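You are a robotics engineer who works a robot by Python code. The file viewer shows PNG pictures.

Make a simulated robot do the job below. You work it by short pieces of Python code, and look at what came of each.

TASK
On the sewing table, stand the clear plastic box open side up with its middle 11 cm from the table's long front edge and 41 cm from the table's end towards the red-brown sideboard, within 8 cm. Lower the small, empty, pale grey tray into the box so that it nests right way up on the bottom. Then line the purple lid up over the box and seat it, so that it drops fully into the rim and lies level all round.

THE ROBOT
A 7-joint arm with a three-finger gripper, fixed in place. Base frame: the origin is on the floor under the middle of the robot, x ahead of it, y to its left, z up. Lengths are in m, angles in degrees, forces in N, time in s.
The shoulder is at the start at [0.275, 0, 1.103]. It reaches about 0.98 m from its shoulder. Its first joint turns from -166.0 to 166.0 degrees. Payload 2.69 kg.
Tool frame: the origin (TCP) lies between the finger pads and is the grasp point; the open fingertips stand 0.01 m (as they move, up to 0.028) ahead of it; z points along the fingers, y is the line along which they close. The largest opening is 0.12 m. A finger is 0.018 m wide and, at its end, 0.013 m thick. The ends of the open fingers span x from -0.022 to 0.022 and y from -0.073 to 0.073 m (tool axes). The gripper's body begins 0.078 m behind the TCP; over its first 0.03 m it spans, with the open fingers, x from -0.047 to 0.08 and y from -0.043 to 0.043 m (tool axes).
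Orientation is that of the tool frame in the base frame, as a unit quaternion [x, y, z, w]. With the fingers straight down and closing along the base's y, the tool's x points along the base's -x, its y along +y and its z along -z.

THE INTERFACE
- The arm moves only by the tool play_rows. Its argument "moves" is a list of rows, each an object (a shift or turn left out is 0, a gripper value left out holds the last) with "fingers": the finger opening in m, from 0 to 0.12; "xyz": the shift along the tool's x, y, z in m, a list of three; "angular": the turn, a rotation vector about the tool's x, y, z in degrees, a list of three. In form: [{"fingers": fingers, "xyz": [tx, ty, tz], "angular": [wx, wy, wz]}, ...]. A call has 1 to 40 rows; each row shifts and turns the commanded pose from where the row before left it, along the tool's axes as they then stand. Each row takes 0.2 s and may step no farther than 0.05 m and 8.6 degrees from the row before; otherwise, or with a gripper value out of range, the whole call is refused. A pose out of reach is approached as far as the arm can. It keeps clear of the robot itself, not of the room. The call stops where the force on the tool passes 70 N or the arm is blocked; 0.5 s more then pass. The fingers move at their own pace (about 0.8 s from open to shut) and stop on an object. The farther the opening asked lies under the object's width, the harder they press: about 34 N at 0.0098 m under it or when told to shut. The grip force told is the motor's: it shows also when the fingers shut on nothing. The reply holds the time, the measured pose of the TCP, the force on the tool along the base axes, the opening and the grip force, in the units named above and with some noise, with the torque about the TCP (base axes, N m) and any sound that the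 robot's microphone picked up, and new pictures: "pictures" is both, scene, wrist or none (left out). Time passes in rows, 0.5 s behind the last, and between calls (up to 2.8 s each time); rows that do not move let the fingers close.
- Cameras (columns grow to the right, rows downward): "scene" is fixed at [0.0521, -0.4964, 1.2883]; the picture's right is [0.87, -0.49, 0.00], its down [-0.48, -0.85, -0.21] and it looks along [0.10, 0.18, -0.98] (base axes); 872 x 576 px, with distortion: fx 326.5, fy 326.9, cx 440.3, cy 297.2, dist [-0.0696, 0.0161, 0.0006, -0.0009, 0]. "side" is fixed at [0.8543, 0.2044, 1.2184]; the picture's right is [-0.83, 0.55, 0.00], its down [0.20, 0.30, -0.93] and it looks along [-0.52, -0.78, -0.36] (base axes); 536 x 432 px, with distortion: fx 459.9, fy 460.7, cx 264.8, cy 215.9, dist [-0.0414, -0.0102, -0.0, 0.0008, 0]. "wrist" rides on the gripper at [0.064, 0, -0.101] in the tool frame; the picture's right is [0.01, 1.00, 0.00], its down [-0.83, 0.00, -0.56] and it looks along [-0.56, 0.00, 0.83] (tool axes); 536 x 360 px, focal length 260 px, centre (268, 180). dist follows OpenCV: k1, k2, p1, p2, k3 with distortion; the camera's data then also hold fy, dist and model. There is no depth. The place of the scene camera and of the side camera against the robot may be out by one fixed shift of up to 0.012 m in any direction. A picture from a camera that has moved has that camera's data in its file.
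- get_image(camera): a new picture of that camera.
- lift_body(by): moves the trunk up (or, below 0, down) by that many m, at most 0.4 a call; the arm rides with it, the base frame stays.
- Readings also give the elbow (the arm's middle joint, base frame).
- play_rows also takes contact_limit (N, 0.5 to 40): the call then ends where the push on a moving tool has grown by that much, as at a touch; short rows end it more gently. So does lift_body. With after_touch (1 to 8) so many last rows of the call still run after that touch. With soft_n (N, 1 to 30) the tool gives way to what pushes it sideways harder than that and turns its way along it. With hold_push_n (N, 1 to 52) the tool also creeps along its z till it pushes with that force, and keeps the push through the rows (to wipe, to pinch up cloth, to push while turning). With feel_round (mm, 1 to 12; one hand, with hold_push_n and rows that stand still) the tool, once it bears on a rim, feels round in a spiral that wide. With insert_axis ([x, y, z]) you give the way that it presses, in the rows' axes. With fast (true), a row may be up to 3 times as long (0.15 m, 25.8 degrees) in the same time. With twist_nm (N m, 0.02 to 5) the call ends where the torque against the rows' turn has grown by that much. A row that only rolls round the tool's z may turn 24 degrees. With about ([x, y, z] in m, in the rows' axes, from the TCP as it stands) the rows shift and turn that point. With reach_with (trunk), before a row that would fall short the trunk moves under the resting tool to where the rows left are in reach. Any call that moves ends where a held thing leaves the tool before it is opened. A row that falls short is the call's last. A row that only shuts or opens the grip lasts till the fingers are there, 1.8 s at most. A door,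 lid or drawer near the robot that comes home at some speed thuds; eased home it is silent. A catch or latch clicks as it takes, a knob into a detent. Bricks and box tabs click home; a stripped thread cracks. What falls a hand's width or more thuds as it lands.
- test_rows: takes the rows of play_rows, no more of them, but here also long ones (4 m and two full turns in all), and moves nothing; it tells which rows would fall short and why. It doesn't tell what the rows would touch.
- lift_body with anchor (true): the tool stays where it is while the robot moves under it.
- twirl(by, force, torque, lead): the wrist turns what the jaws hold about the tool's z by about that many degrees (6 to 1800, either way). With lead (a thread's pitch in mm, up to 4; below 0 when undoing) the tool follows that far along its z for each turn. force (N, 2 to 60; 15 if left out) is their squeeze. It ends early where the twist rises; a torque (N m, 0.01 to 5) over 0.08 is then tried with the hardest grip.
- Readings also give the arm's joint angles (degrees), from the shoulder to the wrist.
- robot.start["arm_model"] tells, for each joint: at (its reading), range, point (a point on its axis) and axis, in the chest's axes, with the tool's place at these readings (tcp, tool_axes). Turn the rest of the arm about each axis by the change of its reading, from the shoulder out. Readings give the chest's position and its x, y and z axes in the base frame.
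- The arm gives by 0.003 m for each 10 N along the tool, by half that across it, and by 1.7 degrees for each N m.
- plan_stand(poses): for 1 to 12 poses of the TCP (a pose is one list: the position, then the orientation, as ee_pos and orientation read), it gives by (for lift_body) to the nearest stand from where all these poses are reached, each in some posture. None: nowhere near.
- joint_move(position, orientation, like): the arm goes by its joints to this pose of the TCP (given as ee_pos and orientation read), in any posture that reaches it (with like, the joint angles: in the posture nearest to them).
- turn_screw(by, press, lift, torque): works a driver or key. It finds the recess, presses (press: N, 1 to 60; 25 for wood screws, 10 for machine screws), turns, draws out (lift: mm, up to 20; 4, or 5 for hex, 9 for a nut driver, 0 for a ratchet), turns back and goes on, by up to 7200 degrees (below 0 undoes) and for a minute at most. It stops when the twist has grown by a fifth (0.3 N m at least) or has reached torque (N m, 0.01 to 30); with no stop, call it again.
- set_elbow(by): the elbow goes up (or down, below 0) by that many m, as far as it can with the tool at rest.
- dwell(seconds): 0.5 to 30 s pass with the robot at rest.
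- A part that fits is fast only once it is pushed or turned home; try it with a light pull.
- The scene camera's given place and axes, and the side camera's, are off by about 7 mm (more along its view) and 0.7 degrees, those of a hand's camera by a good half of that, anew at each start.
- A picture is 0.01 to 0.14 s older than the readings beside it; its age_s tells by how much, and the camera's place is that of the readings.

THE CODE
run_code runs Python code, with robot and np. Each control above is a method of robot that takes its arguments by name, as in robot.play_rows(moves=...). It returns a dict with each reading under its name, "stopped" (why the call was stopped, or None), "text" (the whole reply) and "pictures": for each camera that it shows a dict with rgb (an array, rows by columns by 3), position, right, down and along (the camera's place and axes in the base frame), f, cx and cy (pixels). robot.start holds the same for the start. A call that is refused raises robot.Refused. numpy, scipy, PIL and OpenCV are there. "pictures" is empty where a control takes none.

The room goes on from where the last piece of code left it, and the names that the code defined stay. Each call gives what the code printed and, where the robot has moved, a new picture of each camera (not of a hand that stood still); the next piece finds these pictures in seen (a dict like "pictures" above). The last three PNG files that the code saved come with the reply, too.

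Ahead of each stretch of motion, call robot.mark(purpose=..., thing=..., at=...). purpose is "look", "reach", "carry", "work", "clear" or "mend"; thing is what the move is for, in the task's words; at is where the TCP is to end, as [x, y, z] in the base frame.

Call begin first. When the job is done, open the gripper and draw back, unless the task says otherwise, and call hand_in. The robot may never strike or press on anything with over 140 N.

Request:
begin()

```text
The code runs in /workdir/runs/start0.
clock: 0.0
ee_pos: [0.4418, -0.3248, 1.1351]
orientation: [0.0, 1.0, 0.0, 0.0]
ft_force: [-0.5, -0.7, -0.3]
moment: [0.0, 0.01, 0.0]
finger_gap: 0.1201
gripper_force: 0.0
joint angles: [42.3, -0.1, -20.4, 117.0, 0.0, 63.1, -62.7]
elbow: [0.2908, -0.0322, 1.496]
trunk travel left (down, up): [-0.4, 0.186]
chest position: [0.2758, -0.0004, 1.1018]
chest axes: [[1.0, 0.0004, -0.0006], [-0.0004, 1.0, 0.0003], [0.0006, -0.0003, 1.0]]
at 0 s; pictures: scene, wrist, side
```

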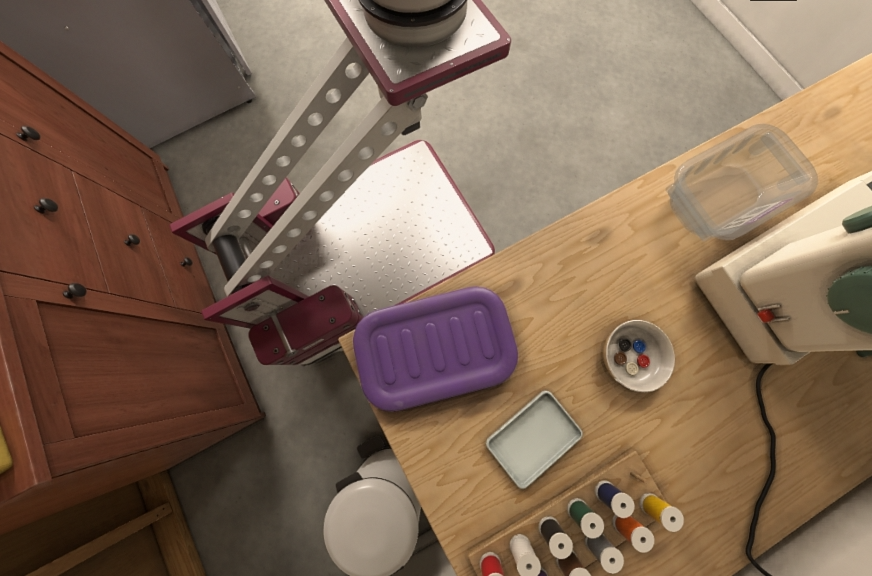

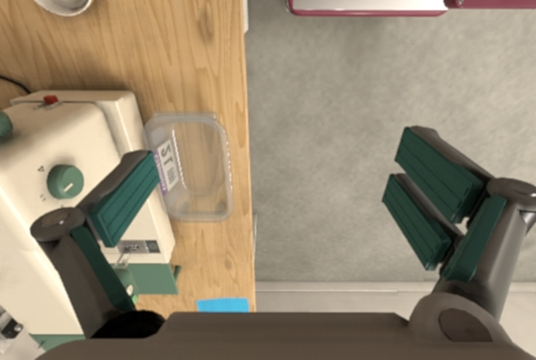

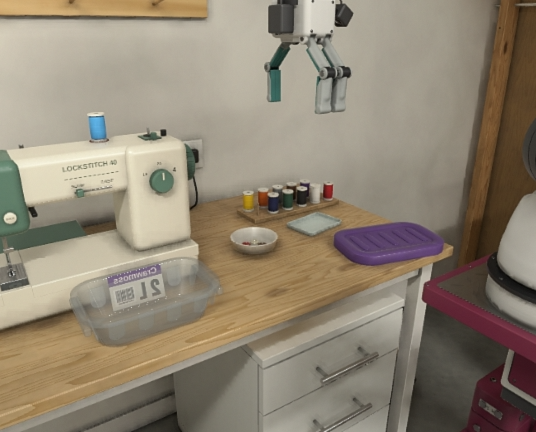

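```python
import numpy as np, cv2, json
from PIL import Image
S=robot.start
for k,v in S.items():
    if k not in('pictures','text'): print(k,v)
for n,p in S['pictures'].items():
    print(n,{k:v for k,v in p.items() if k!='rgb'}, p['rgb'].shape)
def save(rgb,name,box=None,s=3):
    im=Image.fromarray(rgb)
    if box: im=im.crop(box)
    im=im.resize((int(im.width*s),int(im.height*s)),Image.BICUBIC); im.save(name)
P=S['pictures']
save(P['scene']['rgb'],'a.png',(320,60,872,576),2.5)
save(P['side']['rgb'],'b.png',None,3)
save(P['wrist']['rgb'],'c.png',None,3)
```

```text
stopped None
clock 0.0
ee_pos [0.4418, -0.3248, 1.1351]
orientation [0.0, 1.0, 0.0, 0.0]
ft_force [-0.5, -0.7, -0.3]
moment [0.0, 0.01, 0.0]
finger_gap 0.1201
gripper_force 0.0
joint angles [42.3, -0.1, -20.4, 117.0, 0.0, 63.1, -62.7]
elbow [0.2908, -0.0322, 1.496]
trunk travel left (down, up) [-0.4, 0.186]
chest position [0.2758, -0.0004, 1.1018]
chest axes [[1.0, 0.0004, -0.0006], [-0.0004, 1.0, 0.0003], [0.0006, -0.0003, 1.0]]
arm_model {'at': [42.34, -0.11, -20.4, 117.03, -0.05, 63.08, -62.75], 'range': [[-164.0, 164.0], [-84.0, 118.0], [-147.0, 147.0], [2.0, 147.0], [-164.0, 164.0], [-115.0, 115.0], [-172.0, 172.0]], 'point': [[-0.0006, 0.0003, -0.1564], [-0.0007, 0.0003, 0.0014], [-0.001, 0.0005, 0.1191], [0.0161, -0.0333, 0.3937], [0.0696, -0.1371, 0.3777], [0.1663, -0.3245, 0.2707], [0.1663, -0.3245, 0.2007]], 'axis': [[0.0006, -0.0003, -1.0], [0.6736, 0.7391, 0.0002], [-0.0021, 0.0016, 1.0], [0.889, 0.458, 0.0011], [0.4089, -0.7926, -0.4523], [0.8888, 0.4583, 0.0004], [0.0006, -0.0003, -1.0]], 'slides': [False, False, False, False, False, False, False], 'tcp': [0.1664, -0.3246, 0.0354], 'tool_axes': [[-1.0, -0.0004, -0.0006], [-0.0004, 1.0, -0.0003], [0.0006, -0.0003, -1.0]]}
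scene {'position': array([ 0.0521, -0.4964,  1.2883]), 'right': array([ 0.8709, -0.4914,  0.    ]), 'down': array([-0.4806, -0.8518, -0.2085]), 'along': array([ 0.1025,  0.1816, -0.978 ]), 'f': 326.5, 'cx': 440.3, 'cy': 297.2, 'fy': 326.9, 'dist': array([-0.0696,  0.0161,  0.0006, -0.0009,  0.    ]), 'model': 'radial', 'age_s': 0.041} (576, 872, 3)
wrist {'position': array([ 0.3787, -0.326 ,  1.2374]), 'right': array([-0.0068,  1.    ,  0.0023]), 'down': array([0.8313, 0.0043, 0.5559]), 'along': array([ 0.5557,  0.0057, -0.8313]), 'f': 259.6, 'cx': 268.0, 'cy': 180.0, 'age_s': 0.048} (360, 536, 3)
side {'position': array([0.8543, 0.2044, 1.2184]), 'right': array([-0.8323,  0.5544,  0.    ]), 'down': array([ 0.2012,  0.3021, -0.9318]), 'along': array([-0.5166, -0.7755, -0.363 ]), 'f': 459.9, 'cx': 264.8, 'cy': 215.9, 'fy': 460.7, 'dist': array([-0.0414, -0.0102, -0.    ,  0.0008,  0.    ]), 'model': 'radial', 'age_s': 0.03} (432, 536, 3)
at 0 s; pictures: a.png, b.png, c.png
```

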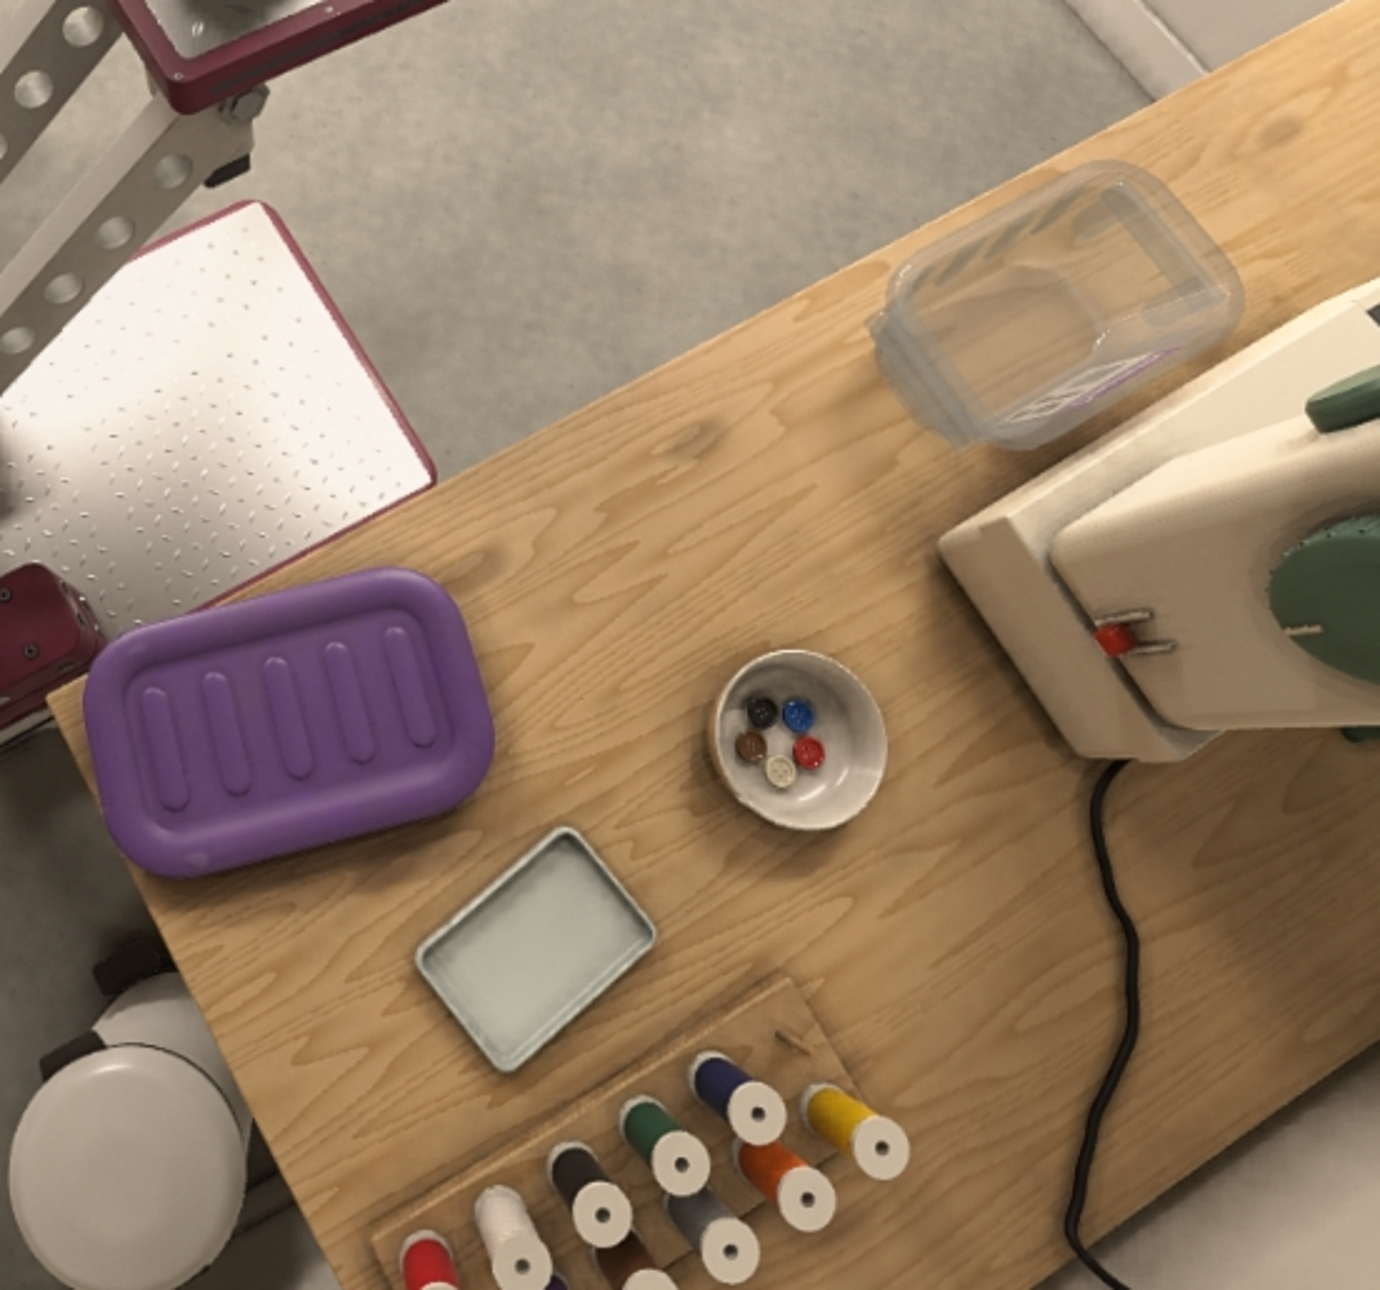

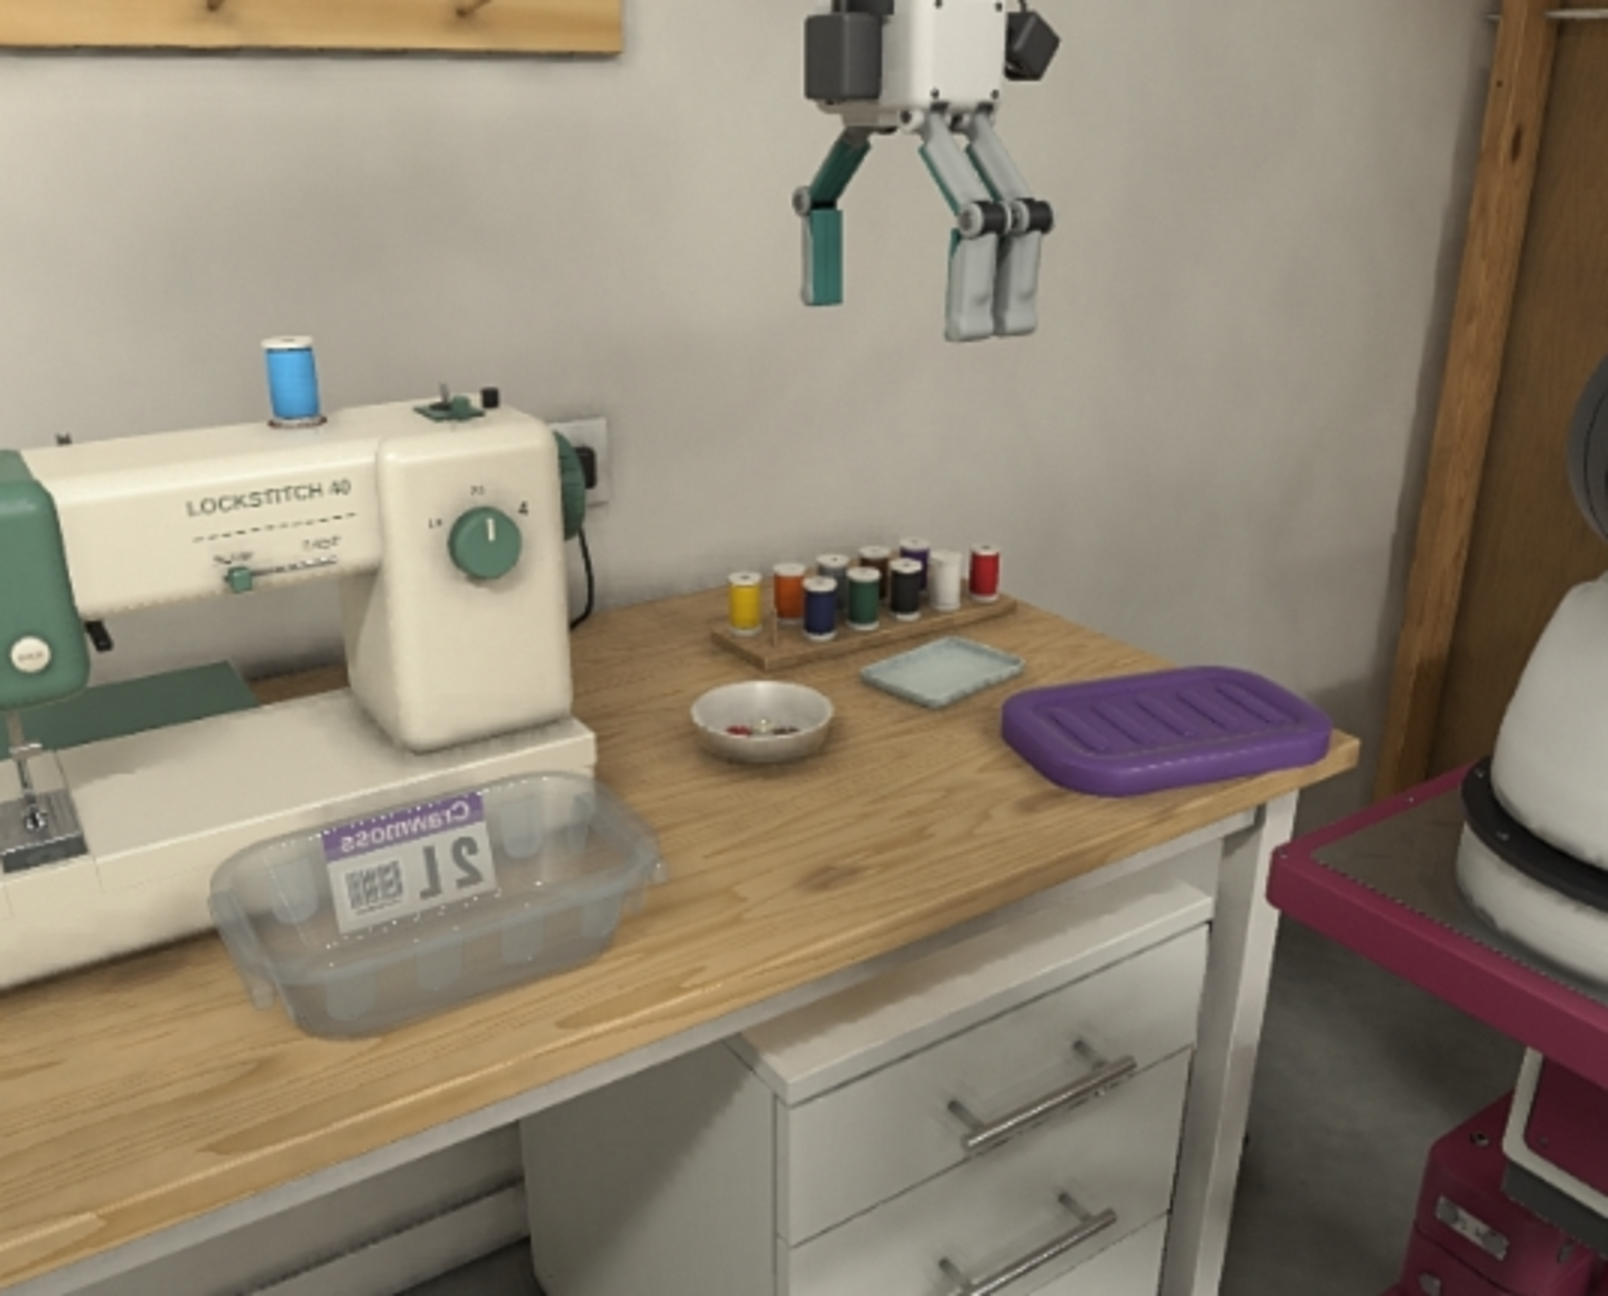

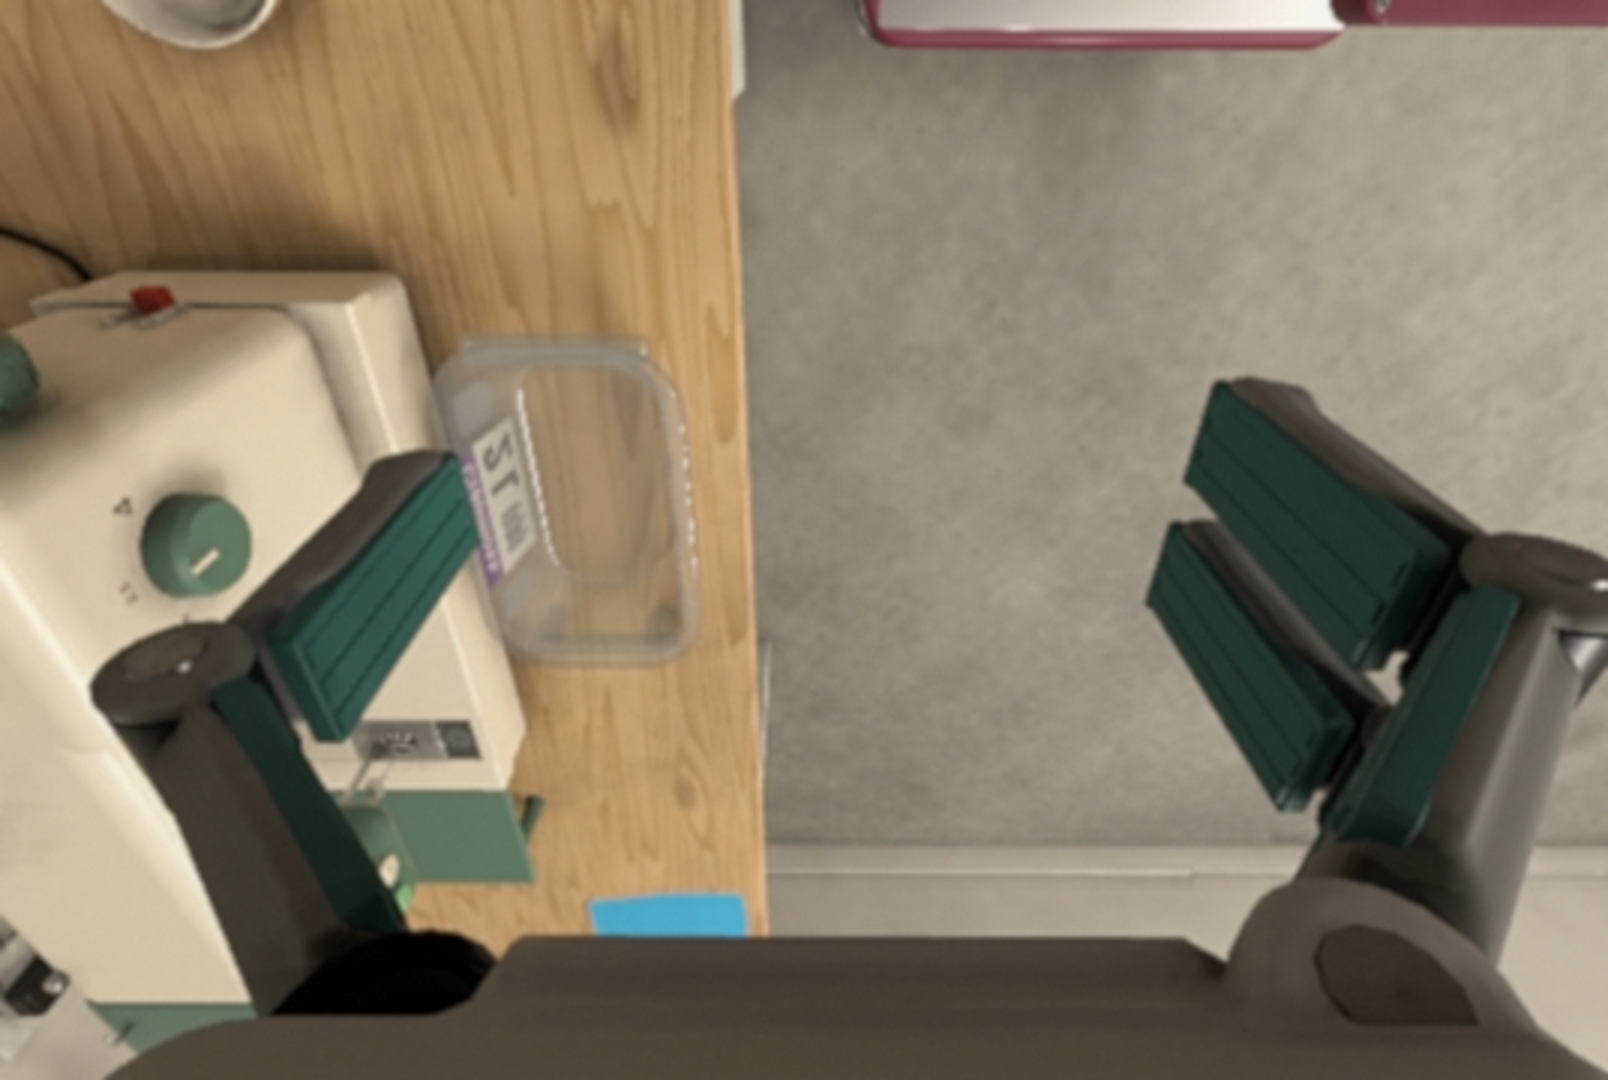

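```python
from scipy.spatial.transform import Rotation as Rot
from scipy.optimize import least_squares
def Kd(c):
    K=np.array([[c['f'],0,c['cx']],[0,c.get('fy',c['f']),c['cy']],[0,0,1.]])
    d=np.array(c['dist'],float) if c.get('dist') is not None else np.zeros(5)
    return K,d
def Rc(c): return np.array([c['right'],c['down'],c['along']],float)
def ray(c,uv):
    K,d=Kd(c)
    p=cv2.undistortPointsIter(np.array([[uv]],float),K,d,None,None,(3,100,1e-10))[0,0]
    v=Rc(c).T@np.array([p[0],p[1],1]); return np.array(c['position'],float),v/np.linalg.norm(v)
def onz(c,uv,z):
    o,v=ray(c,uv); return o+v*(z-o[2])/v[2]
def proj(c,X):
    X=np.atleast_2d(np.array(X,float)); K,d=Kd(c)
    Y=(X-np.array(c['position']))@Rc(c).T
    return cv2.projectPoints(Y,np.zeros(3),np.zeros(3),K,d)[0][:,0]
def tri(*obs):
    A=np.zeros((3,3));b=np.zeros(3);rs=[]
    for c,uv in obs:
        o,v=ray(c,uv);M=np.eye(3)-np.outer(v,v);A+=M;b+=M@o;rs.append((o,M))
    X=np.linalg.solve(A,b)
    return X.round(4),[round(float(np.linalg.norm(M@(X-o))),4) for o,M in rs]
np.set_printoptions(suppress=True,precision=4,linewidth=160)
sc,sd,wr=P['scene'],P['side'],P['wrist']
A=lambda x,y:(320+x/2.5-.3,60+y/2.5-.3)
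B=lambda x,y:(x/3-.33,y/3-.33)
print('corner',tri((sc,A(47,696)),(sd,B(1358,738))))
print('tray',tri((sc,A(565,826)),(sd,B(935,706))))
print('tray',tri((sc,A(657,935)),(sd,B(860,675))))
print('tray',tri((sc,A(415,958)),(sd,B(1026,660))))
print('tray',tri((sc,A(508,1072)),(sd,B(951,636))))
print('yellow',tri((sc,A(882,1147)),(sd,B(744,578))))
print('blue',tri((sc,A(757,1113)),(sd,B(820,581))))
print('knot',tri((sc,A(695,440)),(sd,B(825,877)),(wr,B(620,70))))
print('knot2',tri((sc,A(1280,130)),(wr,B(686,793))))
print('machine corner',tri((sc,A(1010,517)),(sd,B(594,737)),(wr,B(355,305))))
print('red sw',tri((sc,A(1113,638)),(wr,B(152,298))))
# more frames for denoising
fr={n:[robot.get_image(camera=n) for i in range(6)] for n in('scene','side','wrist')}
print(fr['scene'][0].keys())
```

```text
corner (array([-0.0712, -0.3746,  0.7543]), [0.0004, 0.0004])
tray (array([ 0.1769, -0.6084,  0.7588]), [0.0032, 0.0032])
tray (array([ 0.1915, -0.693 ,  0.761 ]), [0.0026, 0.0026])
tray (array([ 0.0553, -0.6284,  0.7654]), [0.0013, 0.0013])
tray (array([ 0.0706, -0.713 ,  0.7647]), [0.001, 0.001])
yellow (array([ 0.2243, -0.8288,  0.8181]), [0.0014, 0.0014])
blue (array([ 0.1742, -0.7775,  0.8198]), [0.0009, 0.0009])
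knot (array([ 0.4046, -0.4315,  0.7547]), [0.0063, 0.003, 0.009])
knot2 (array([ 1.0189, -0.446 ,  0.7429]), [0.0117, 0.0117])
machine corner (array([ 0.5041, -0.5735,  0.8256]), [0.0113, 0.0045, 0.0104])
red sw (array([ 0.5038, -0.6686,  0.8331]), [0.0064, 0.0064])
dict_keys(['stopped', 'text', 'taken', 'pictures'])
at 0 s; pictures: none, as the robot has not moved
```

```python
def avg(n,k=8):
    L=[robot.get_image(camera=n)['pictures'][n] for i in range(k)]
    c=dict(L[-1]); c['rgb']=np.mean([l['rgb'].astype(float) for l in L],0).round().astype(np.uint8); return c
sc0,sd0,wr0=avg('scene'),avg('side'),avg('wrist')
def crop(c,box,s,name=None,pts=None,lines=None,gain=None,grid=10):
    x0,y0,x1,y1=box
    M=np.array([[1/s,0,x0],[0,1/s,y0]],float)
    im=cv2.warpAffine(c['rgb'],M,(int((x1-x0)*s),int((y1-y0)*s)),flags=cv2.INTER_CUBIC|cv2.WARP_INVERSE_MAP)
    if gain:
        m=im.mean(); im=np.clip((im.astype(float)-m)*gain+128,0,255).astype(np.uint8)
    im=np.ascontiguousarray(im)
    if grid:
        for x in range(int(np.ceil(x0/grid))*grid,int(x1),grid):
            cv2.line(im,(int((x-x0)*s),0),(int((x-x0)*s),8),(255,255,0),1); cv2.putText(im,str(x),(int((x-x0)*s)-12,20),0,.4,(255,255,0),1)
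        for y in range(int(np.ceil(y0/grid))*grid,int(y1),grid):
            cv2.line(im,(0,int((y-y0)*s)),(8,int((y-y0)*s)),(255,255,0),1); cv2.putText(im,str(y),(10,int((y-y0)*s)+4),0,.4,(255,255,0),1)
    for L,col in (lines or []):
        uv=(proj(c,L)-[x0,y0])*s
        cv2.polylines(im,[(uv*16).astype(np.int32)],False,col,1,cv2.LINE_AA,4)
    if pts is not None:
        for u in (proj(c,pts)-[x0,y0])*s: cv2.circle(im,(int(u[0]),int(u[1])),3,(255,0,0),-1)
    if name: Image.fromarray(im).save(name)
    return im
crop(sc0,(655,110,830,255),8,'a.png',gain=1.6)
crop(sd0,(55,240,235,360),8,'b.png',gain=1.6)
crop(wr0,(130,100,260,235),8,'c.png',gain=1.6)
```

```text
at 0 s; pictures: a.png, b.png, c.png
```

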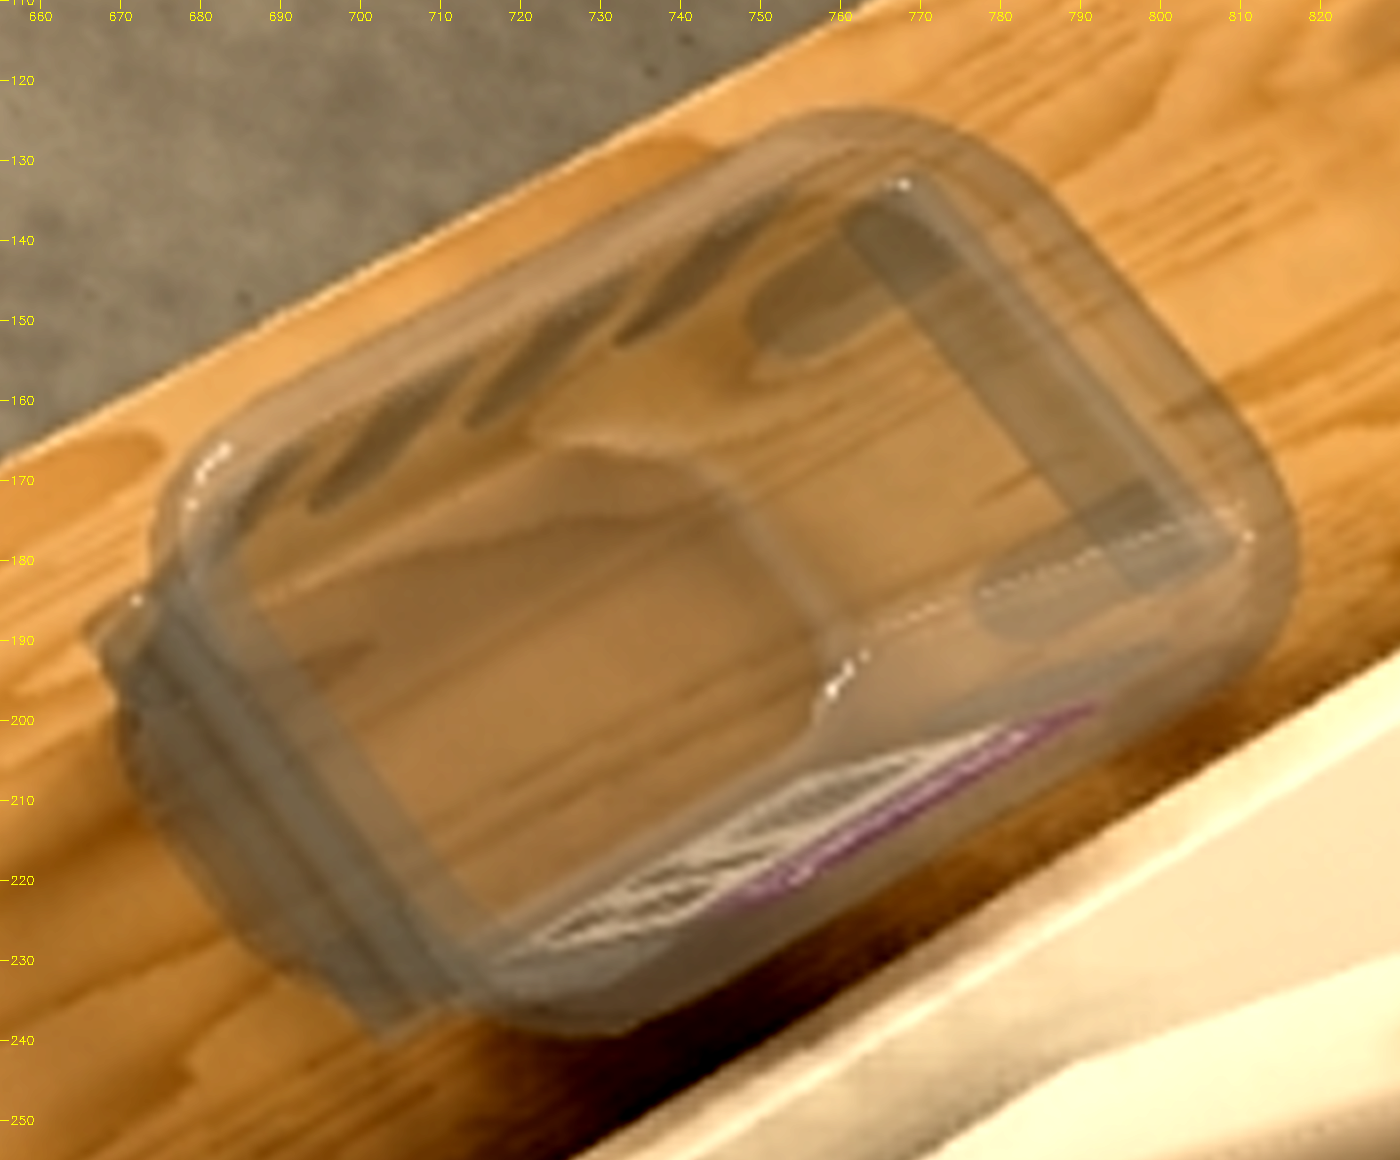

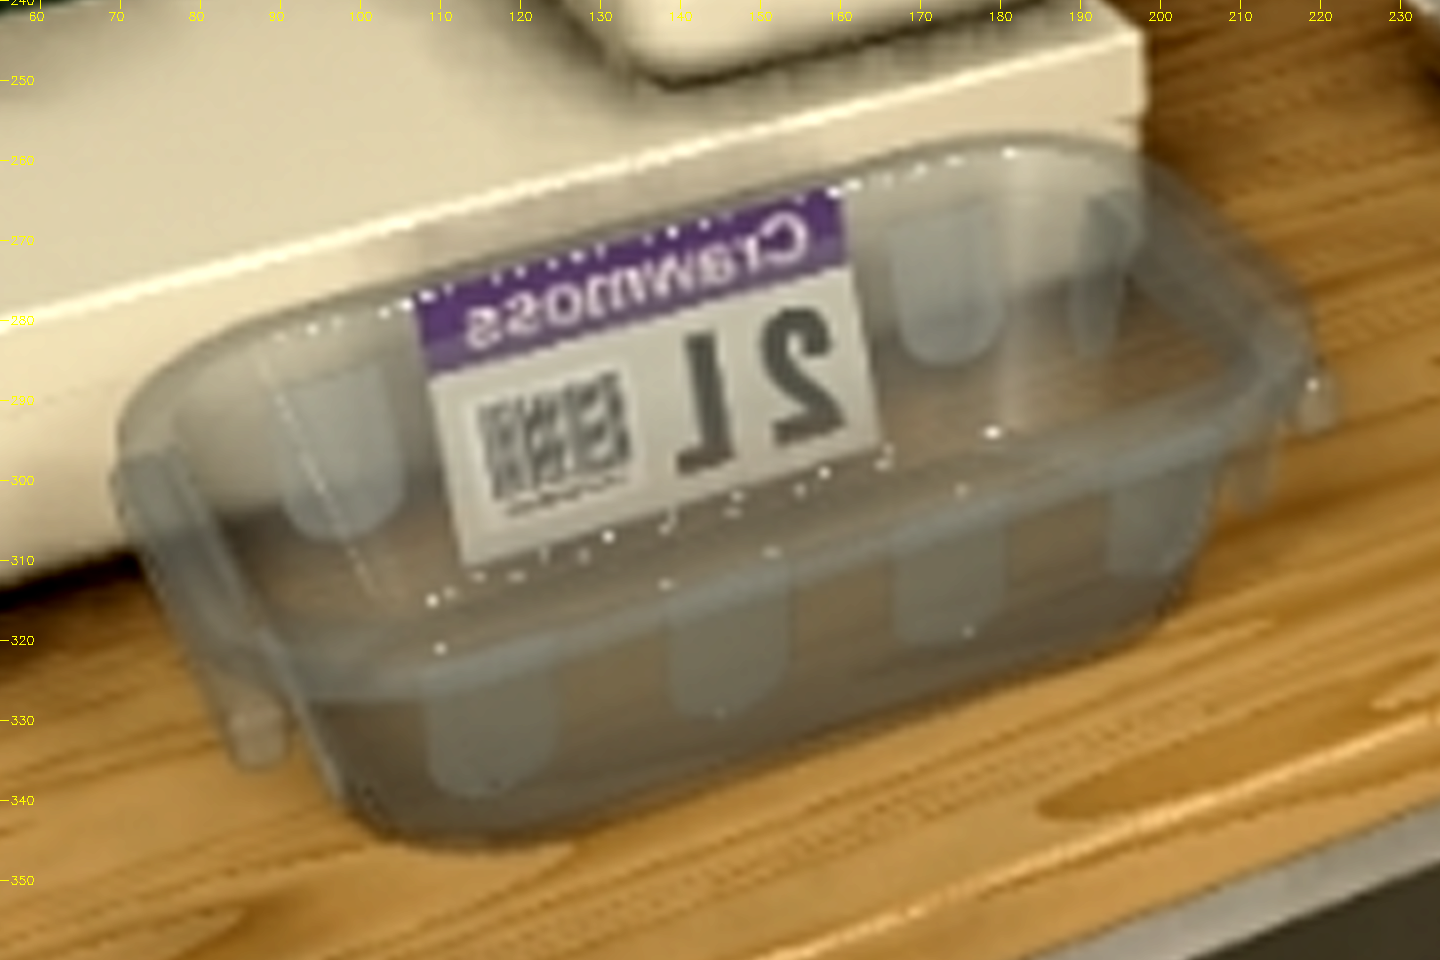

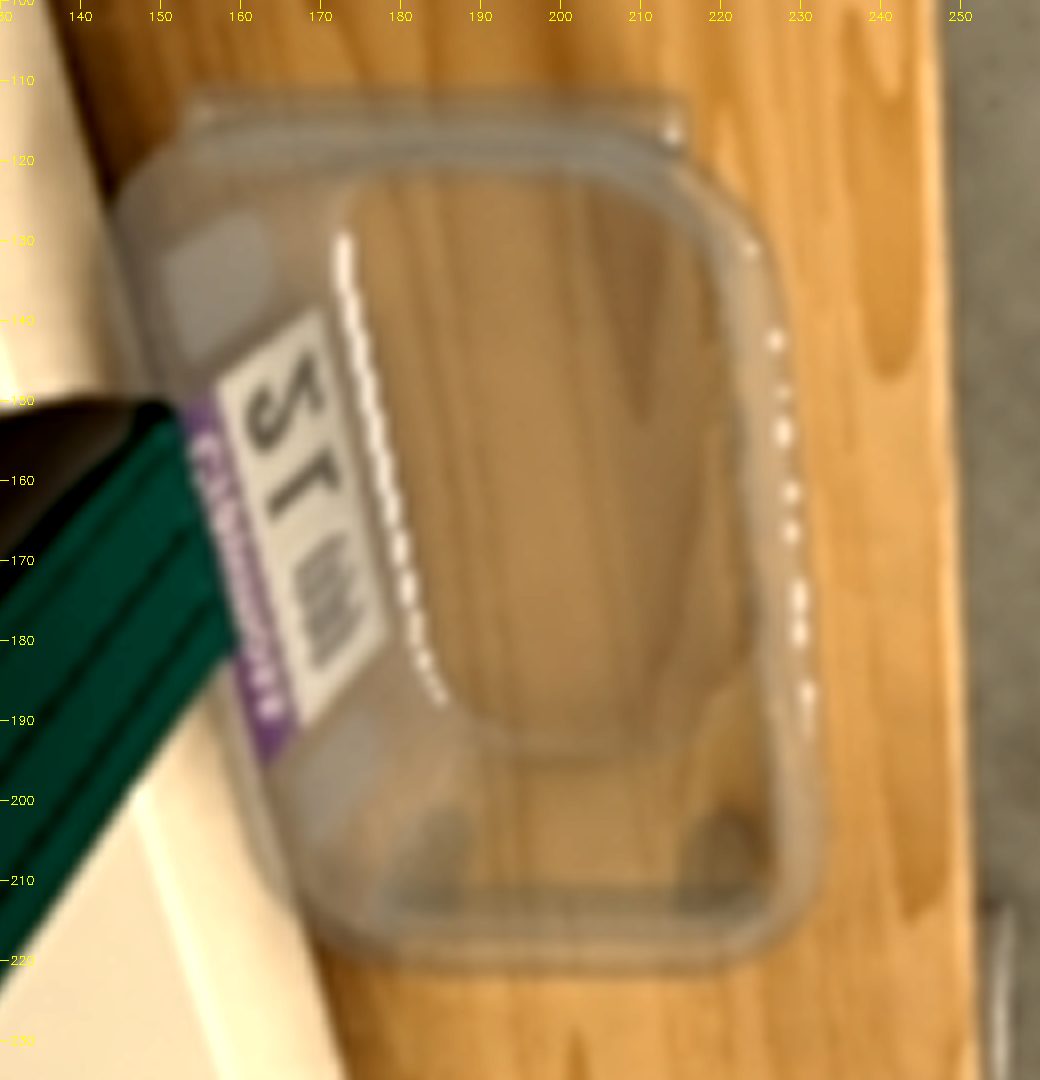

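```python
crop(sc0,(330,270,600,500),5.5,'a.png',gain=1.4)
crop(sd0,(275,195,465,280),8,'b.png',gain=1.5)
crop(sd0,(250,0,370,125),9,'c.png',gain=1.2)
```

```text
at 0 s; pictures: a.png, b.png, c.png
```

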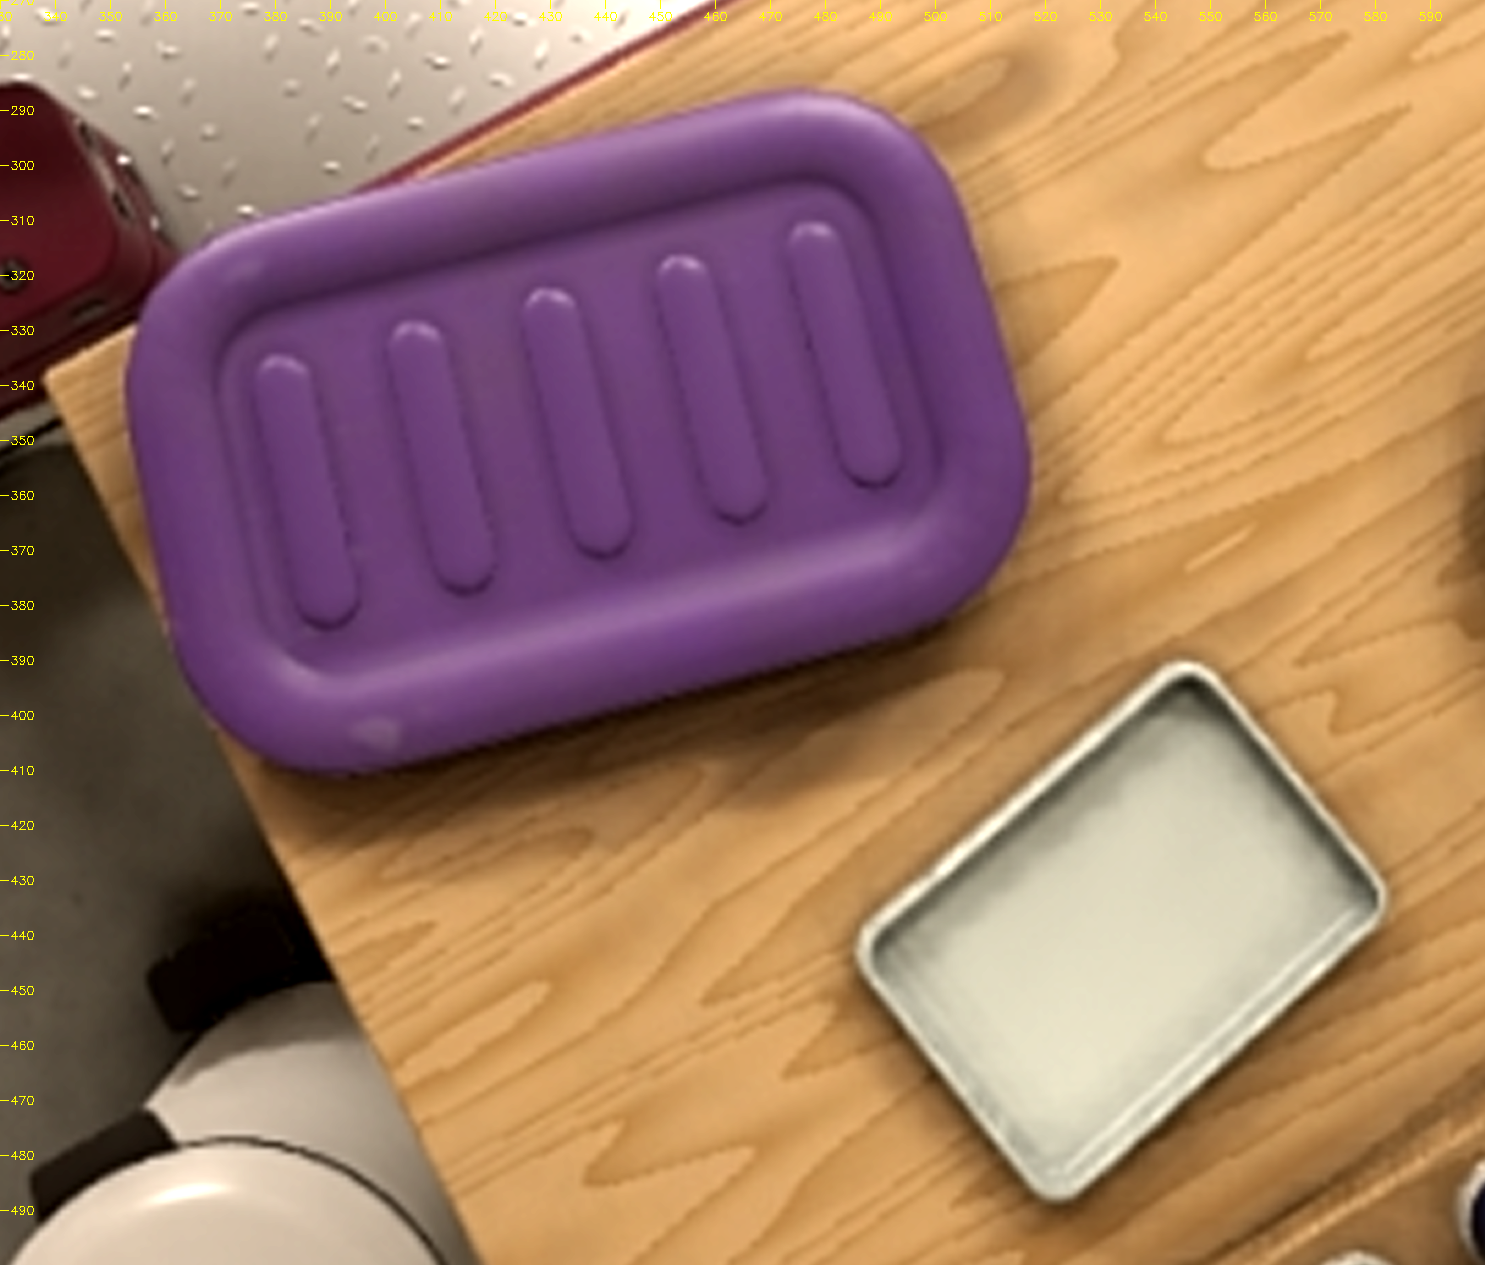

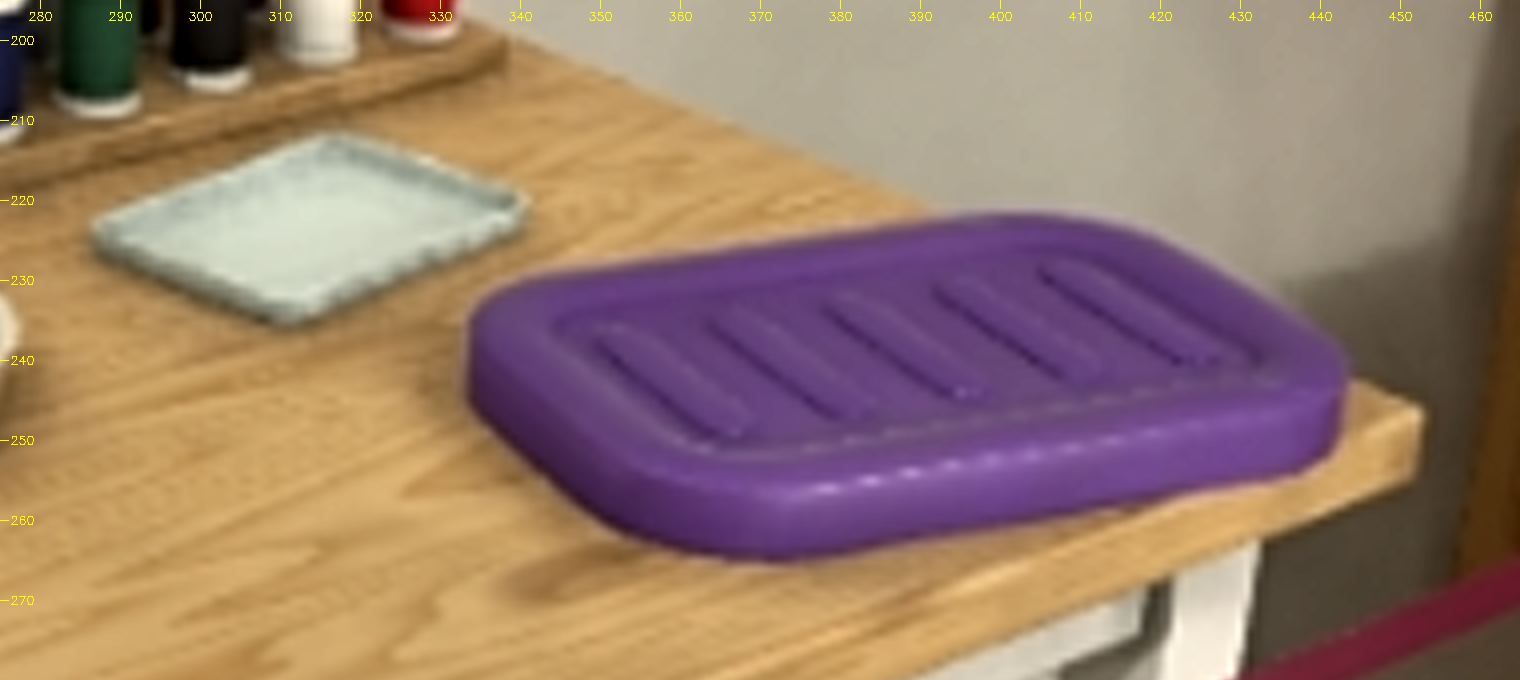

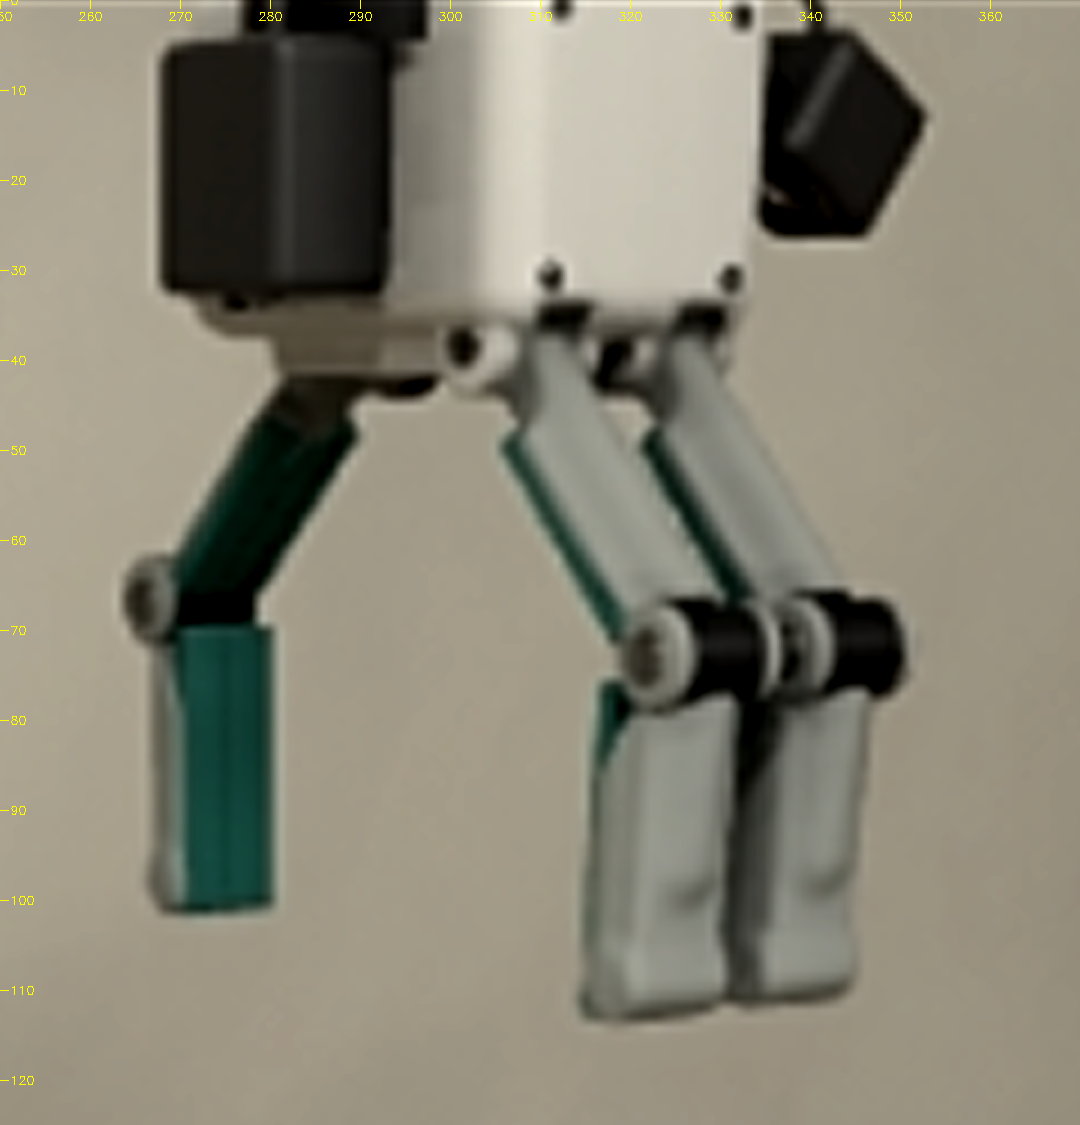

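```python
def rect(c,z,xr,yr,res=0.001,name=None,grid=0.05,gain=None):
    xs=np.arange(xr[0],xr[1],res); ys=np.arange(yr[1],yr[0],-res)
    X,Y=np.meshgrid(xs,ys); Pn=np.stack([X.ravel(),Y.ravel(),np.full(X.size,z)],1)
    Q=(Pn-np.array(c['position']))@Rc(c).T; K,d=Kd(c)
    x=Q[:,0]/Q[:,2];y=Q[:,1]/Q[:,2];r2=x*x+y*y;f=1+d[0]*r2+d[1]*r2*r2
    xd=x*f+2*d[2]*x*y+d[3]*(r2+2*x*x); yd=y*f+d[2]*(r2+2*y*y)+2*d[3]*x*y
    u=(K[0,0]*xd+K[0,2]);v=(K[1,1]*yd+K[1,2]); u[(Q[:,2]<=0)|(r2>3.5)]=-100
    im=cv2.remap(c['rgb'],u.reshape(X.shape).astype(np.float32),v.reshape(X.shape).astype(np.float32),cv2.INTER_CUBIC)
    if gain:
        m=im.mean(); im=np.clip((im.astype(float)-m)*gain+128,0,255).astype(np.uint8)
    if grid:
        for x in np.arange(np.ceil(xr[0]/grid)*grid,xr[1],grid):
            u=int(round((x-xr[0])/res)); im[:,u:u+1]=im[:,u:u+1]*.7+np.array([0,76,76]); cv2.putText(im,'%.2f'%x,(u+2,12),0,.4,(255,255,0),1)
        for y in np.arange(np.ceil(yr[0]/grid)*grid,yr[1],grid):
            v=int(round((yr[1]-y)/res)); im[v:v+1]=im[v:v+1]*.7+np.array([0,76,76]); cv2.putText(im,'%.2f'%y,(2,v-2),0,.4,(255,255,0),1)
    if name: Image.fromarray(im).save(name)
    return im
rect(sc0,.753,(-.15,1.05),(-.95,-.3),.0008,'a.png')
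rect(sd0,.753,(-.15,1.05),(-.95,-.3),.0008,'b.png')
rect(wr0,.753,(-.15,1.05),(-.95,-.3),.0008,'c.png');
```

```text
at 0 s; pictures: a.png, b.png, c.png
```

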